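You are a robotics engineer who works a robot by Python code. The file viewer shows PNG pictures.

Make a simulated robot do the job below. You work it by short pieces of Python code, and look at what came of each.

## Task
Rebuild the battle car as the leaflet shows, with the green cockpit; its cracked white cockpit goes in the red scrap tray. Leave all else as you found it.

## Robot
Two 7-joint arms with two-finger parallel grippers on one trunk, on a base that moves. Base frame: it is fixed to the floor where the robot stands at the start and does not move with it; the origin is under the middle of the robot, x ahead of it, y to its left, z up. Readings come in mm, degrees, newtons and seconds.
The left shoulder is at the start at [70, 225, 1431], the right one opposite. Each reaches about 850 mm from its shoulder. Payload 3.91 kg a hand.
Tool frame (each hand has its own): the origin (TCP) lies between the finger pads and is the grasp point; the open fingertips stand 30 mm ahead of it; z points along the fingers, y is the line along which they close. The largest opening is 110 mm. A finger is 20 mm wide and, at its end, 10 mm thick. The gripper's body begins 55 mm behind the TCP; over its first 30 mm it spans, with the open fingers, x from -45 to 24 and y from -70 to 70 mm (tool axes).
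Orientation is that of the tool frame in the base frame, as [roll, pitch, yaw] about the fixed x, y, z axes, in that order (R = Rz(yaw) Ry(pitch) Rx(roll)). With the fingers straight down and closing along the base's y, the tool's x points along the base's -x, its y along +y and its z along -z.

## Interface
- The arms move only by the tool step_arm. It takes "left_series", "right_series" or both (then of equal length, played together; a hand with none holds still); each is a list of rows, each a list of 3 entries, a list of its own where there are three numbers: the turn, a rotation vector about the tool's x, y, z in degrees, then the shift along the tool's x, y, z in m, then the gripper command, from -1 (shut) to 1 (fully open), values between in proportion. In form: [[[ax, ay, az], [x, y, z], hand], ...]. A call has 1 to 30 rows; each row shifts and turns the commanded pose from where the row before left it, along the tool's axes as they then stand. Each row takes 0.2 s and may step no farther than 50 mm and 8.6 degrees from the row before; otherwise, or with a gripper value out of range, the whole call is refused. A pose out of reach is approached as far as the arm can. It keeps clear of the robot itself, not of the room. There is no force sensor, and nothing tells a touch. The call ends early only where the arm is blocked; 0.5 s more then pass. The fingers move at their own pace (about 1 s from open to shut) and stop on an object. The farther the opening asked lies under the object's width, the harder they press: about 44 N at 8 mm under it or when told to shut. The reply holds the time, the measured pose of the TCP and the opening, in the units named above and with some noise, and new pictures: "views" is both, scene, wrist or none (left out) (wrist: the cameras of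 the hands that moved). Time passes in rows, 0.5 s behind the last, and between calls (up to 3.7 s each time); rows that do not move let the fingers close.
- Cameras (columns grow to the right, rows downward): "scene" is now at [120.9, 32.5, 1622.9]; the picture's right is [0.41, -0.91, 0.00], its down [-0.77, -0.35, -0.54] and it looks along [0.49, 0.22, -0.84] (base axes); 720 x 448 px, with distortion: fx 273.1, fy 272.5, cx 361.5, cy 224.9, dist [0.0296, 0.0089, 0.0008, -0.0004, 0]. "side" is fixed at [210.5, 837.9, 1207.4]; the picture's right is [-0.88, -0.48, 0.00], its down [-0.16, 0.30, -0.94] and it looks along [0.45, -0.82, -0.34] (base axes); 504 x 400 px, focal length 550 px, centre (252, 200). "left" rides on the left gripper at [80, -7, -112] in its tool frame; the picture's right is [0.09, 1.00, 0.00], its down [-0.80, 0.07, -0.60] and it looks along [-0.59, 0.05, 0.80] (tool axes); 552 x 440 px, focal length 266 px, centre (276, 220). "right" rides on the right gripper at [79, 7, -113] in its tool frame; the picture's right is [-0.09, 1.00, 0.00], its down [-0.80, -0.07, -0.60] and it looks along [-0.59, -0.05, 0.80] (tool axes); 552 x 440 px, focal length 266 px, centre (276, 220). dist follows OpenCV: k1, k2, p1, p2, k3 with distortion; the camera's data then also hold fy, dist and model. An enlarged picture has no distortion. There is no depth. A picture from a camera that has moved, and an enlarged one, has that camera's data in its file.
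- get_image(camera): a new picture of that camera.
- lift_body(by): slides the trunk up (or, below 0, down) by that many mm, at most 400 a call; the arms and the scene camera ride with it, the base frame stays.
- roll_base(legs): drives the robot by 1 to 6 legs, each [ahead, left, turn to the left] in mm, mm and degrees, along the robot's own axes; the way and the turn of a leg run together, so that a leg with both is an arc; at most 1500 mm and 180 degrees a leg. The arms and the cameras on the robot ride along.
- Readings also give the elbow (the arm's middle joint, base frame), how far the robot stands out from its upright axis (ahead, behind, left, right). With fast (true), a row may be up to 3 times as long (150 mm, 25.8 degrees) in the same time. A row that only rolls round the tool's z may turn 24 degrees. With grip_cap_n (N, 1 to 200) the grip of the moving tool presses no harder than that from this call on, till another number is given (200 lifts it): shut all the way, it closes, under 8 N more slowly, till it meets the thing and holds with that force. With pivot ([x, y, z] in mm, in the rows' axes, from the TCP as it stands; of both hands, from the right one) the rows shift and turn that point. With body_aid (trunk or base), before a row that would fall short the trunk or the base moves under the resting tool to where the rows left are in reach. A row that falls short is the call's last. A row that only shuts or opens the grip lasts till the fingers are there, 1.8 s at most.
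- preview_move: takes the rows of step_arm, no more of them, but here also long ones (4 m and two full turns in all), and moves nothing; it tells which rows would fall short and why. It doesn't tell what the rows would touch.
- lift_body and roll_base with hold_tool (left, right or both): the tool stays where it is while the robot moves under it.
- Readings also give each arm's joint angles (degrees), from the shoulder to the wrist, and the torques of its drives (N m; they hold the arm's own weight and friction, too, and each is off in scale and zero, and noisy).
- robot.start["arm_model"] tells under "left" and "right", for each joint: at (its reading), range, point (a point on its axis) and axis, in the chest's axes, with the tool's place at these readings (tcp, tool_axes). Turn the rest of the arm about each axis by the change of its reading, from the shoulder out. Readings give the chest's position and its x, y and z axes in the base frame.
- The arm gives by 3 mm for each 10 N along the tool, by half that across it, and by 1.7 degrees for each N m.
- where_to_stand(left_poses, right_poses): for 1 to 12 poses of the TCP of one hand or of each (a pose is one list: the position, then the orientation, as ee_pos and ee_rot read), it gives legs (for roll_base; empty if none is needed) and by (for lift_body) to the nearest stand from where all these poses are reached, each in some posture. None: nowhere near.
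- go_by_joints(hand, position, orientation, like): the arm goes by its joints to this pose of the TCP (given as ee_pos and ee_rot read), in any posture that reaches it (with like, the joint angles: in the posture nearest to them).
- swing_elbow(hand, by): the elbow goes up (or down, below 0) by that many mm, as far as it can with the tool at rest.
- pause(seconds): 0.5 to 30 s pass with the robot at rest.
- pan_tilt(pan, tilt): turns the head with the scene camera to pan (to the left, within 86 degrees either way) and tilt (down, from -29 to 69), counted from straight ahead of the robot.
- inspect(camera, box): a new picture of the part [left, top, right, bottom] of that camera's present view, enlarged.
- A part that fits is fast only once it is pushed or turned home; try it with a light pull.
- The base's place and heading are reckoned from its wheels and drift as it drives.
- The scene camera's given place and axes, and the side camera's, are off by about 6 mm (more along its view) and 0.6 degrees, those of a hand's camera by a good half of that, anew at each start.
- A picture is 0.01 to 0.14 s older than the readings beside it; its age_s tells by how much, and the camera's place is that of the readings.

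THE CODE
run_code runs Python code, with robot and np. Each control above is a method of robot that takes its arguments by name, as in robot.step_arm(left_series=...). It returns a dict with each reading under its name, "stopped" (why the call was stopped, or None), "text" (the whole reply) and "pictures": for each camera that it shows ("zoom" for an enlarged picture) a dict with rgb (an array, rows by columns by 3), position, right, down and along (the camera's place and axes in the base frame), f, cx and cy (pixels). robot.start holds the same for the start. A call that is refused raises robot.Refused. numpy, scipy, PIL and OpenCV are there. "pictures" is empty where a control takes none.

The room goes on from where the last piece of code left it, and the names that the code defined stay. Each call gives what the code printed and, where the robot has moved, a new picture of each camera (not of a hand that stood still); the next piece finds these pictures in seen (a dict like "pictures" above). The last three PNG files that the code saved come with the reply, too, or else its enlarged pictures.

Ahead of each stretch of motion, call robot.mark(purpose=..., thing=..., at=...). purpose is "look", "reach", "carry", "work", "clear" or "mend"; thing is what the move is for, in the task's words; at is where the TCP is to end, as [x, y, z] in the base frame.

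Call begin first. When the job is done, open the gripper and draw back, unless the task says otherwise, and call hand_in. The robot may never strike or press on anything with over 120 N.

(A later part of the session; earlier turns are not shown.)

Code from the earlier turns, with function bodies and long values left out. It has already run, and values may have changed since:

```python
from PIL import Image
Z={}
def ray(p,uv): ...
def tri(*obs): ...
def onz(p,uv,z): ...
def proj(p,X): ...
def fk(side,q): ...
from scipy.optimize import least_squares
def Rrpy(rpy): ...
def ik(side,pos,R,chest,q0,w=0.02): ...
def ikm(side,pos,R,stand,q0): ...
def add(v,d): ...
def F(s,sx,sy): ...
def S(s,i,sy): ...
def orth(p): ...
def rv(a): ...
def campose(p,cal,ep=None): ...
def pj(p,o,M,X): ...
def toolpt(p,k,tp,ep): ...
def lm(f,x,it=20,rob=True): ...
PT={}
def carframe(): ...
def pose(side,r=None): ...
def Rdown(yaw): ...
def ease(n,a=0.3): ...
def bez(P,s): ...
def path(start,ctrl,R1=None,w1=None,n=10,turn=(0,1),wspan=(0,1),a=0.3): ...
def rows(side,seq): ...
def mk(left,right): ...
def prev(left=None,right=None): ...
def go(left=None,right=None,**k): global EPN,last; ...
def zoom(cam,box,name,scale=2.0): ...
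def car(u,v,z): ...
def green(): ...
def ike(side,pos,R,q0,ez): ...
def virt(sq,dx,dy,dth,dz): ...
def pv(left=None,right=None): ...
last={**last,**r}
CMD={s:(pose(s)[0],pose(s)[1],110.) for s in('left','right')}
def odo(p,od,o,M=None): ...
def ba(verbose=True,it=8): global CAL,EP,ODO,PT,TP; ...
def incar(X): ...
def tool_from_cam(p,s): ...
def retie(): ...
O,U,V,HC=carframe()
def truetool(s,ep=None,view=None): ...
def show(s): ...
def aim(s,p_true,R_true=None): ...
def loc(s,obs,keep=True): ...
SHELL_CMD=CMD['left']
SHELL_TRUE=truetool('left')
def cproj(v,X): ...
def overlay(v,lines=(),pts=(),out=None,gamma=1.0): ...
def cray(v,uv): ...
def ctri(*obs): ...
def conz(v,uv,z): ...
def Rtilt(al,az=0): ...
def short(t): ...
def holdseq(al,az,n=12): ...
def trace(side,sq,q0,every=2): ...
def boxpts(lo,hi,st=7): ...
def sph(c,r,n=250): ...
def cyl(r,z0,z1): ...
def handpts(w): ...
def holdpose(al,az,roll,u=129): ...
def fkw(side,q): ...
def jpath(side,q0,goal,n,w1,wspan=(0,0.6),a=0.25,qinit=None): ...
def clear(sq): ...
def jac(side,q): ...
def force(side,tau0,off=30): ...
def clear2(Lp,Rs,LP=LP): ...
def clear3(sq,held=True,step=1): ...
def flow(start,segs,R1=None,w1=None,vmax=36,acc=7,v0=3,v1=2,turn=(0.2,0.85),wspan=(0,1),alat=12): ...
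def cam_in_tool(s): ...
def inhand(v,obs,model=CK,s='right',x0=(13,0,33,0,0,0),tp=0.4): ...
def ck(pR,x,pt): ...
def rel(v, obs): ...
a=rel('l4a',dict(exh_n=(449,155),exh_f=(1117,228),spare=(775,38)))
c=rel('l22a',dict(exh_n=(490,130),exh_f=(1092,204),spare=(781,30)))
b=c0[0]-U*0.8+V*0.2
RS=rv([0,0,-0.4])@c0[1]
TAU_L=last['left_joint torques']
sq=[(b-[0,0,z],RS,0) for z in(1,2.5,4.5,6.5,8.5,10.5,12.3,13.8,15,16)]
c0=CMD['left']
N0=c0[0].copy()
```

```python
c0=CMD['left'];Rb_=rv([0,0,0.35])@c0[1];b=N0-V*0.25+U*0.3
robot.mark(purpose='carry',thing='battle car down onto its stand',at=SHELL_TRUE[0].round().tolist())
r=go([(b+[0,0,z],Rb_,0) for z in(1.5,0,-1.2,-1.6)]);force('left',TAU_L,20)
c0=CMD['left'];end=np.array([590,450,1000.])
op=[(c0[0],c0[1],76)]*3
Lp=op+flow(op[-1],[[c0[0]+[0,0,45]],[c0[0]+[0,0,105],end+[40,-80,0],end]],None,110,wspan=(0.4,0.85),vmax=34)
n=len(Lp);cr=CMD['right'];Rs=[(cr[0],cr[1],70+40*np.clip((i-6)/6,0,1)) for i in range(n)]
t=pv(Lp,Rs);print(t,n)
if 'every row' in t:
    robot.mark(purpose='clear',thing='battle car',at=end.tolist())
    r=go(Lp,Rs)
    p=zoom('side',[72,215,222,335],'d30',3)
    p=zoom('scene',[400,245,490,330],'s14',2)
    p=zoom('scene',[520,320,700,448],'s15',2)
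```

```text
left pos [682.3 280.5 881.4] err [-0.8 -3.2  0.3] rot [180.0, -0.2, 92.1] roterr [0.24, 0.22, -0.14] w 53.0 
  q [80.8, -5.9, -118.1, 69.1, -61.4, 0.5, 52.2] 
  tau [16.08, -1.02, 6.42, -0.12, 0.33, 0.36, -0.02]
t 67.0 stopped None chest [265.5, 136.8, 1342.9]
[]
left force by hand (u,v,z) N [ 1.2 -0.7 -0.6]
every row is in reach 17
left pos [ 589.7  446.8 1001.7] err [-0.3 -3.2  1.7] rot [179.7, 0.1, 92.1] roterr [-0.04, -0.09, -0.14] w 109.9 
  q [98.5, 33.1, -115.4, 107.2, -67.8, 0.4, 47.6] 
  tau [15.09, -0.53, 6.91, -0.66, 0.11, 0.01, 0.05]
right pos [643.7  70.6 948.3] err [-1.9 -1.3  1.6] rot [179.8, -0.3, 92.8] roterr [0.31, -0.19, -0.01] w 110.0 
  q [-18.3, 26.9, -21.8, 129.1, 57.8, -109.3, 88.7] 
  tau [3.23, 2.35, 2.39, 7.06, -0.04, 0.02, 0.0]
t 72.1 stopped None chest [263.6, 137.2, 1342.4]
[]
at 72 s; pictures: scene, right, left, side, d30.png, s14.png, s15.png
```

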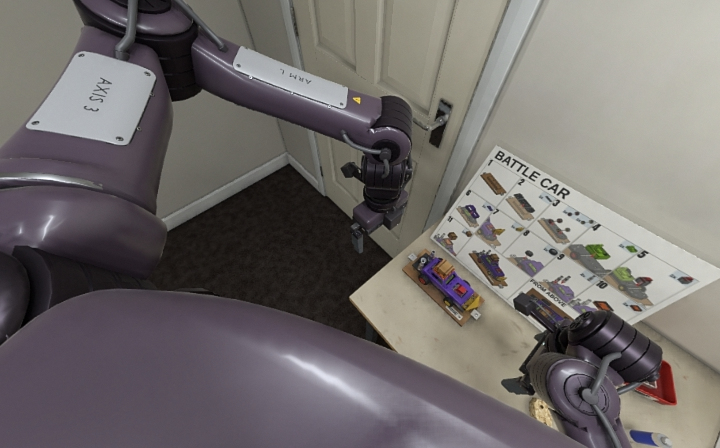

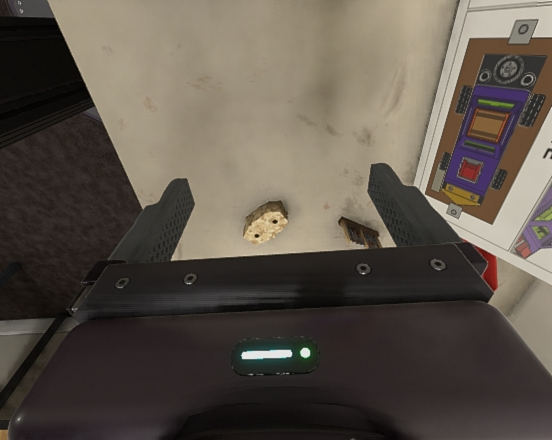

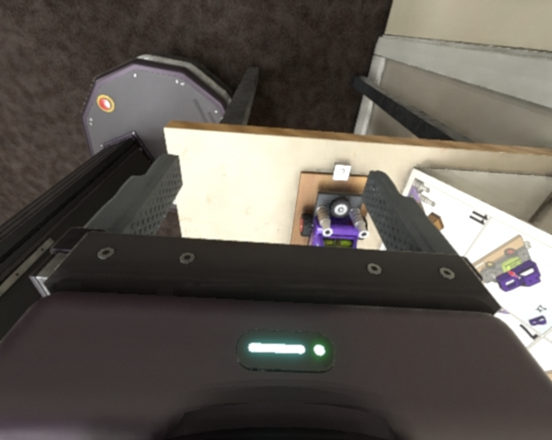

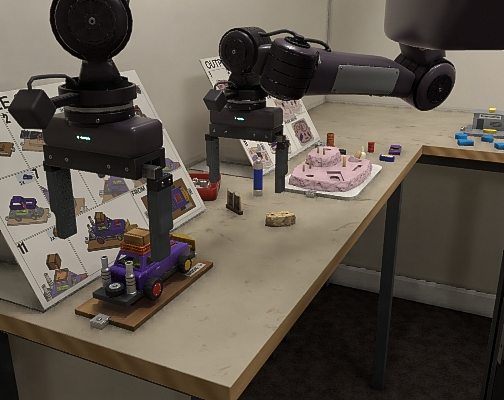

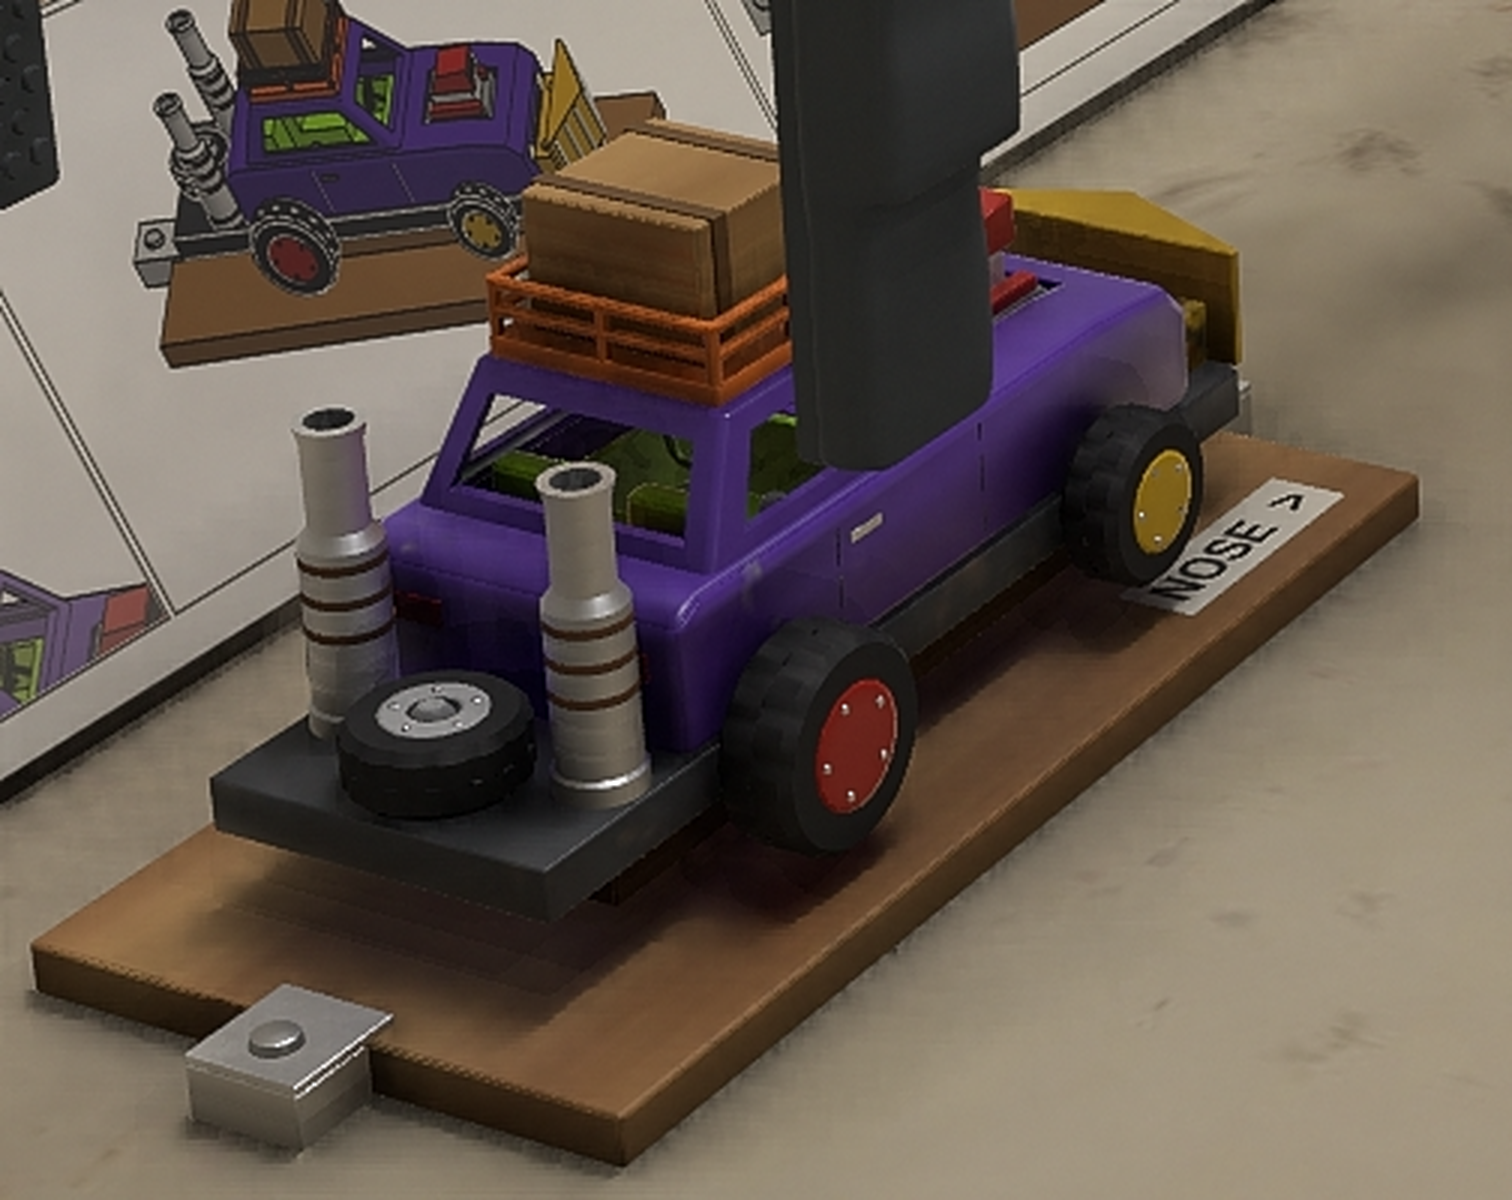

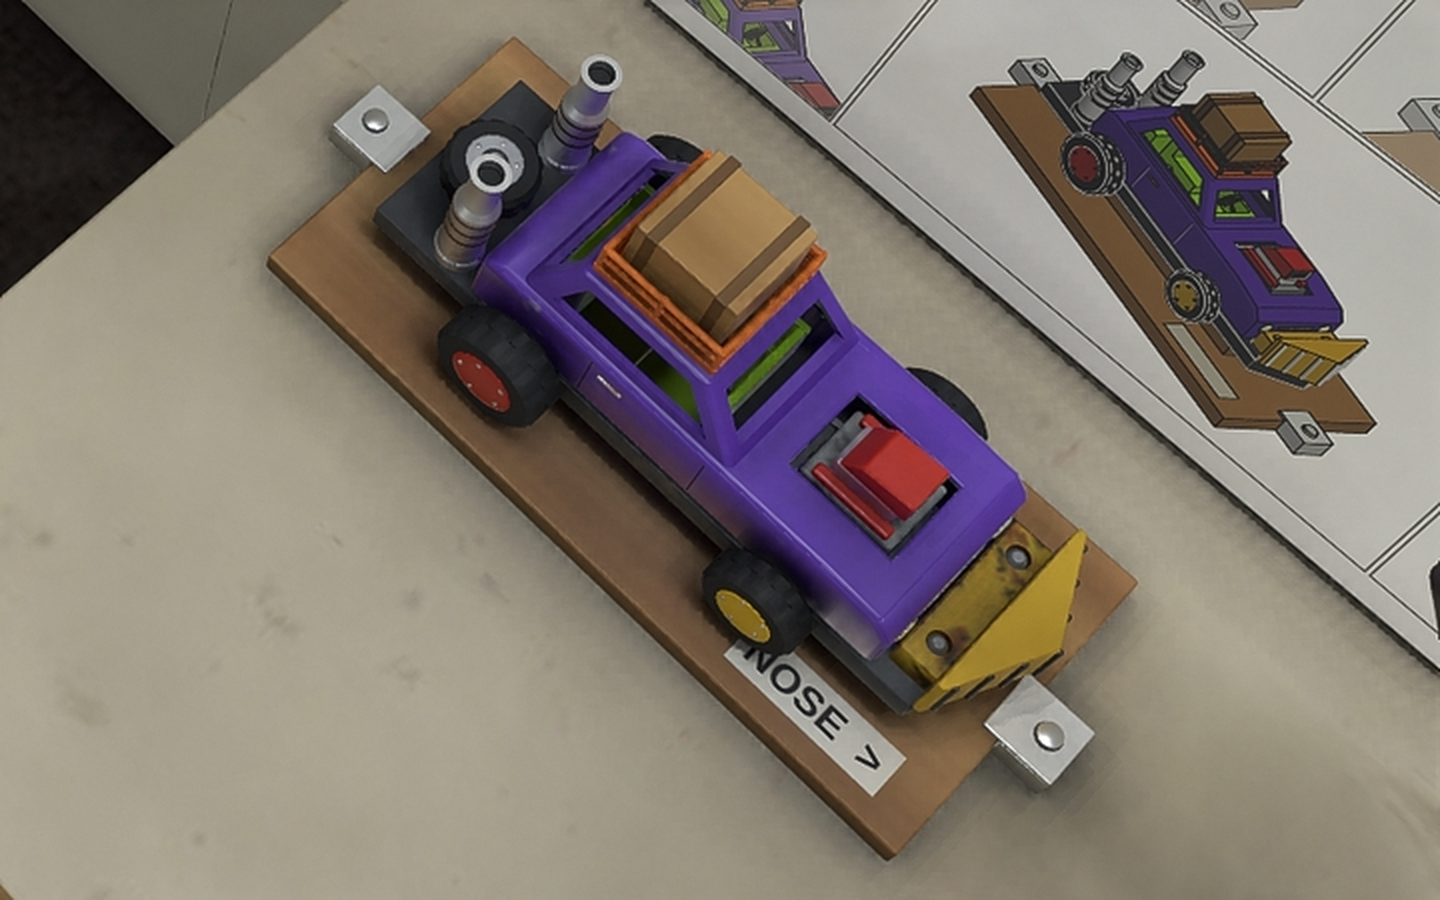

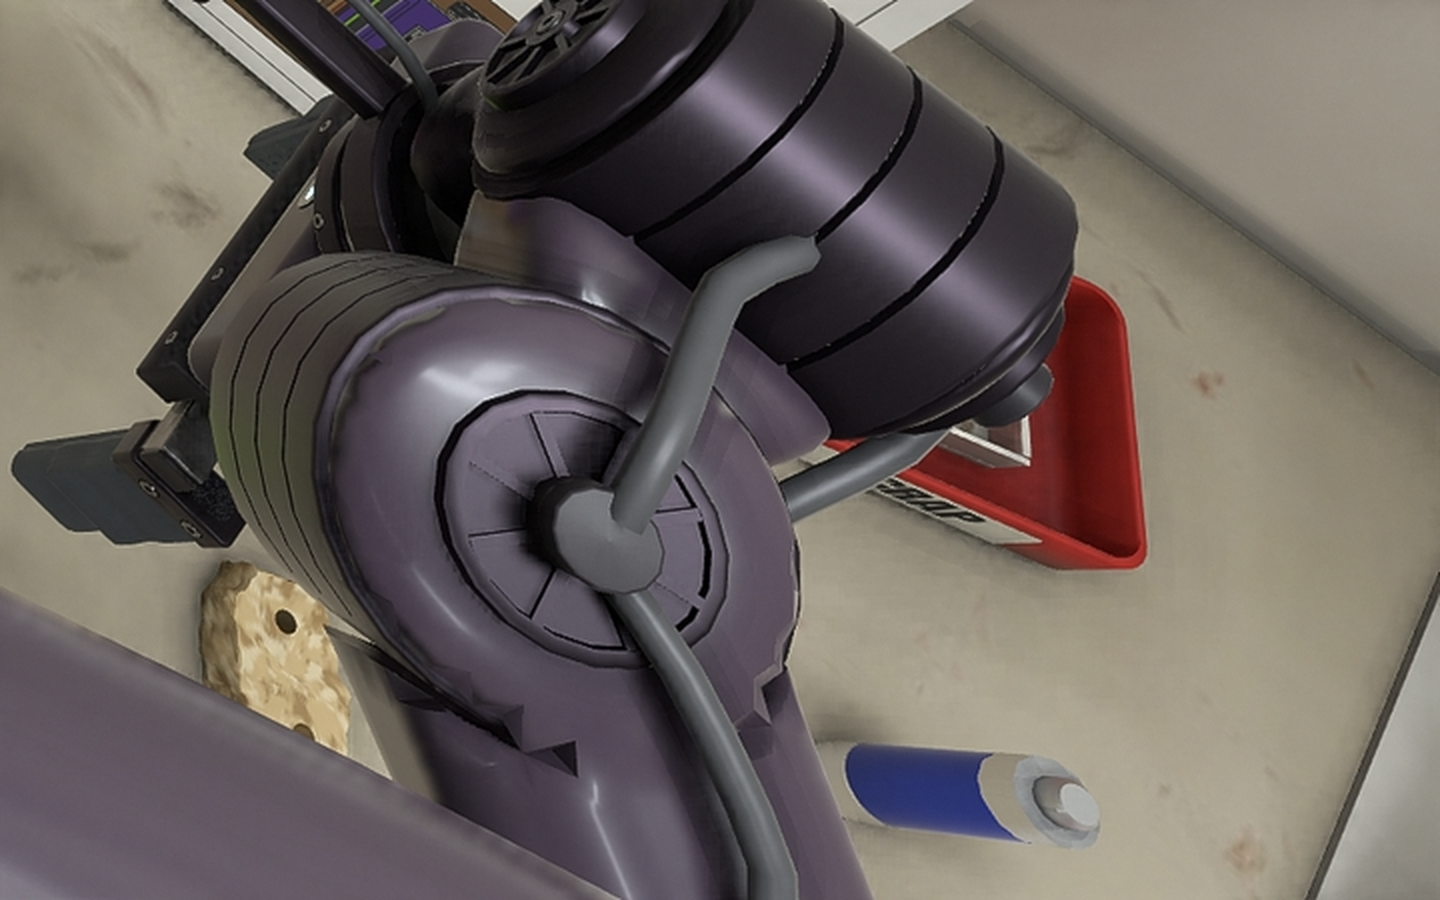

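```python
for n,ob in dict(fn=[('r10b',(654,856)),('d15',(936,436))],ff=[('r10b',(762,850)),('d15',(882,424))],rn=[('r10b',(646,762)),('d15',(893,465))],rf=[('r10b',(759,756)),('d15',(834,454))]).items():
    x,e=ctri(*ob);print('scoop',n,incar(x),e)
print('scoop fn now',incar(ctri(('s14',(905,519)),('d30',(1013,198)))[0]))
a=np.array(robot.start['pictures']['side']['rgb']).astype(np.uint8);b=np.array(robot.get_image(camera='side')['pictures']['side']['rgb']).astype(np.uint8)
im=np.vstack([a[100:345,60:504],b[100:345,60:504]]);Image.fromarray(im).resize((444*3,490*3),Image.LANCZOS).save('cmp.png')
p=zoom('scene',[425,255,480,305],'s16',2)
```

```text
scoop fn [137.5  -7.6  35.9] [0.14, 0.14]
scoop ff [138.5   5.3  35.3] [0.48, 0.48]
scoop rn [123.7  -7.4  35.5] [0.2, 0.2]
scoop rf [124.2   5.8  35. ] [0.16, 0.16]
scoop fn now [137.1  -9.5  35.6]
at 72 s; pictures: cmp.png, s16.png
```

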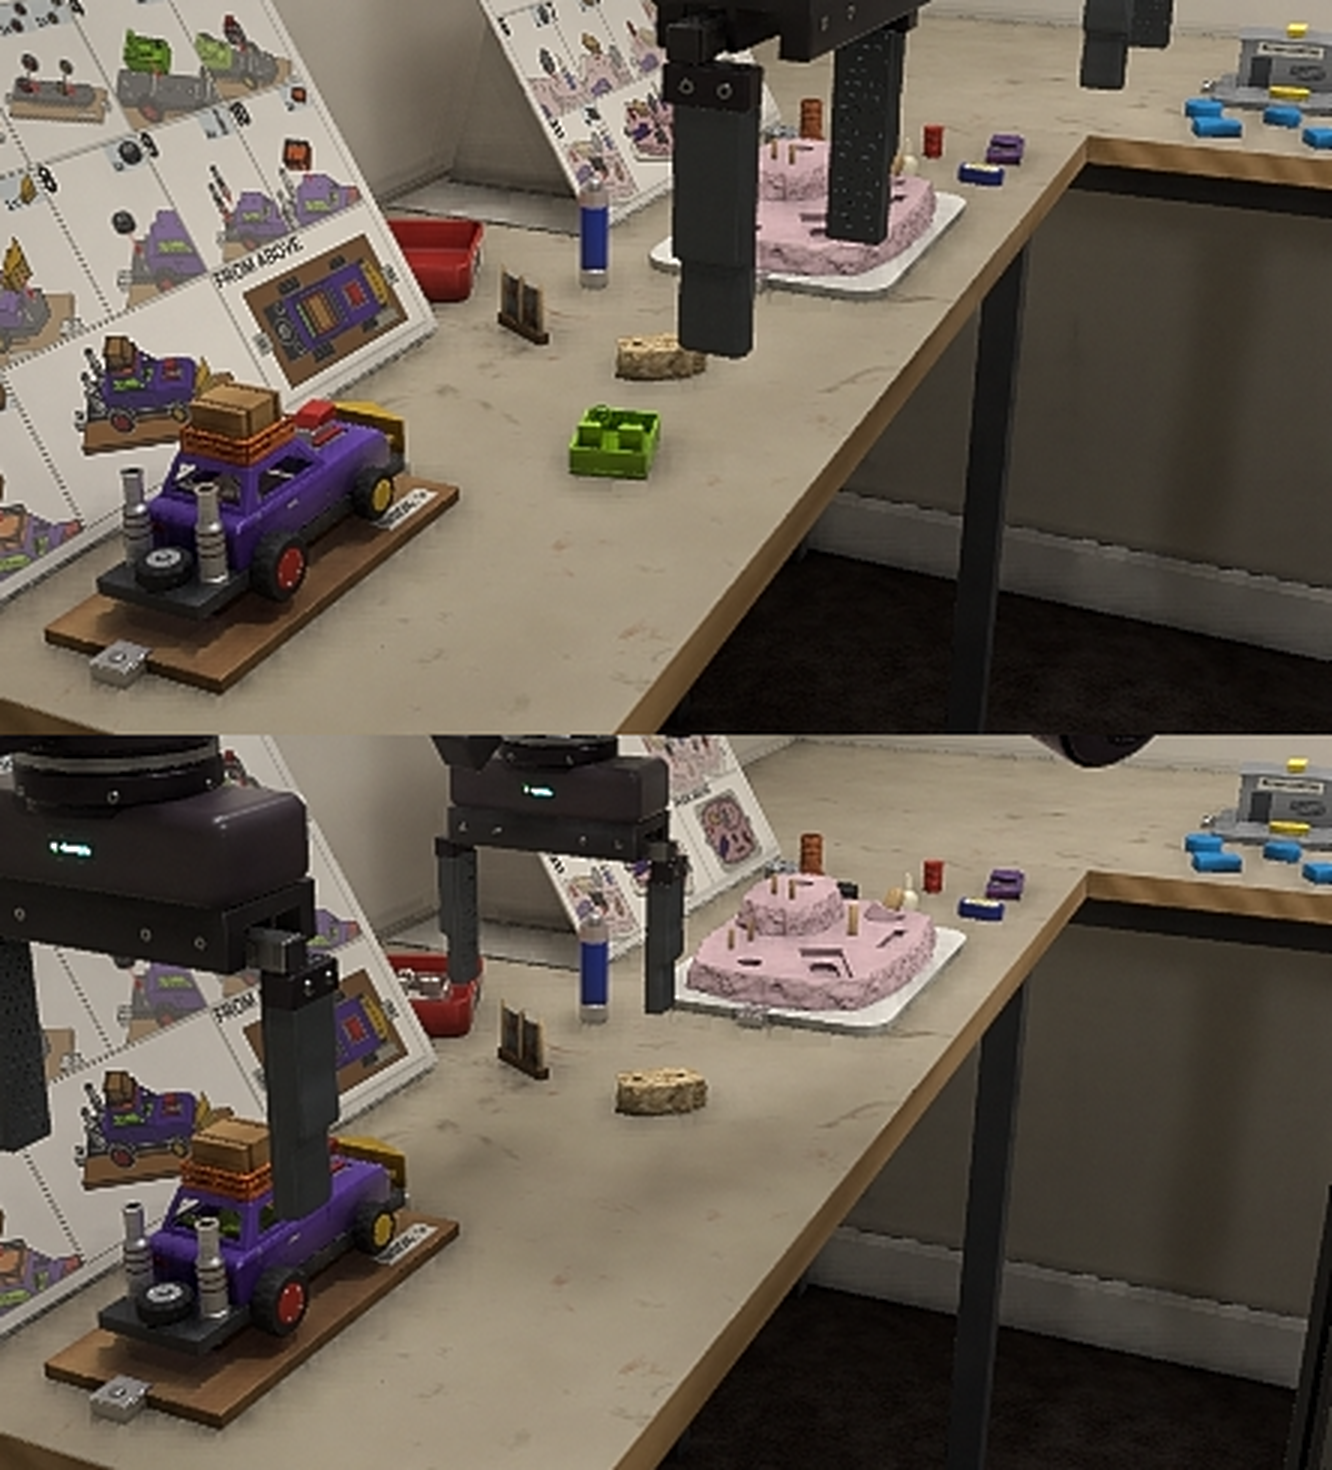

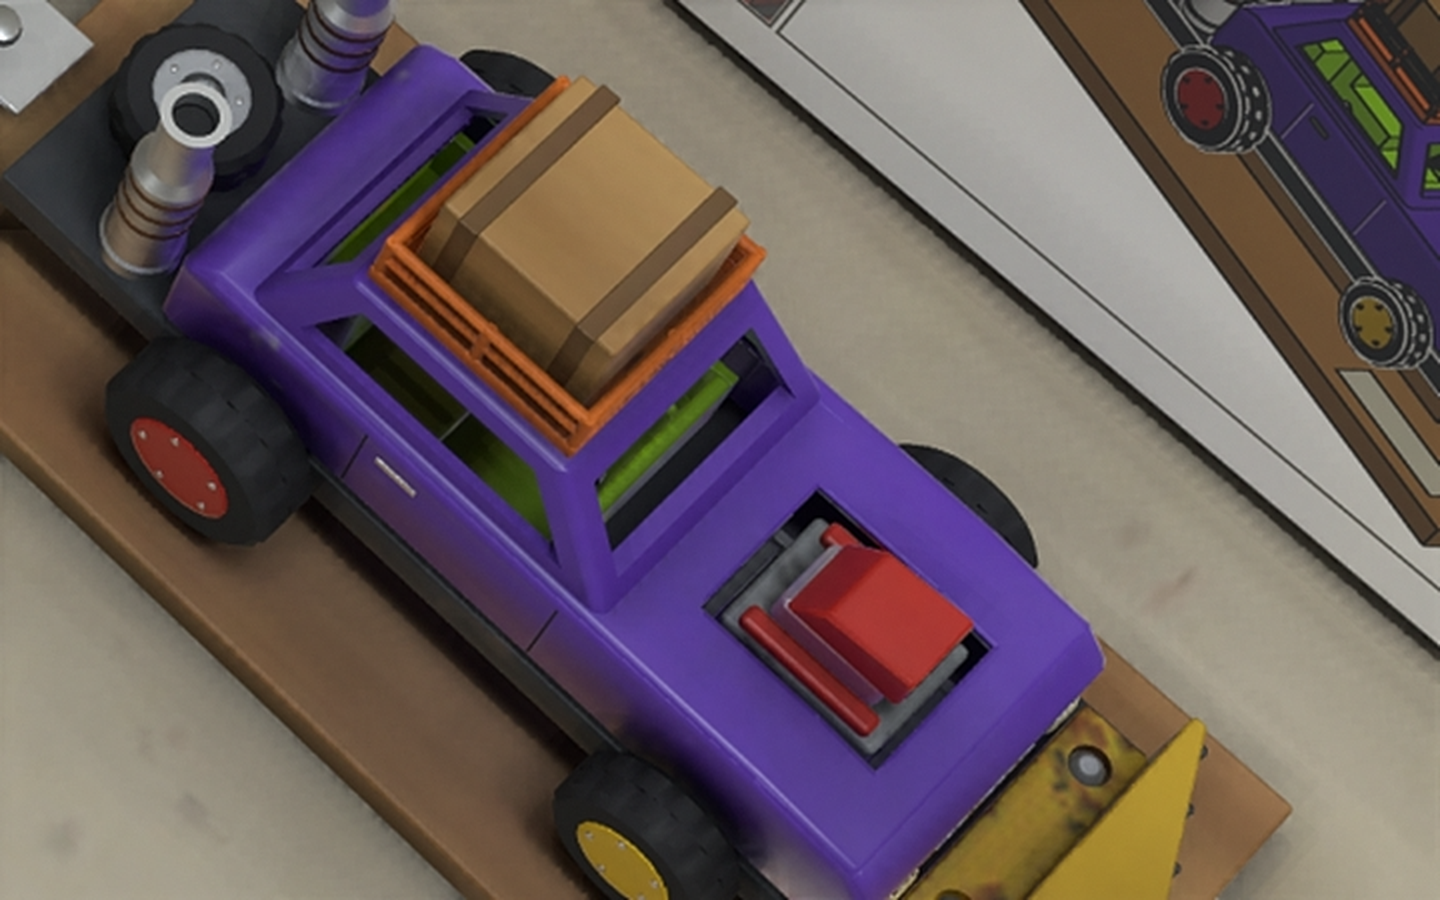

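Request:
hand_in()

```text
Handed in.
```

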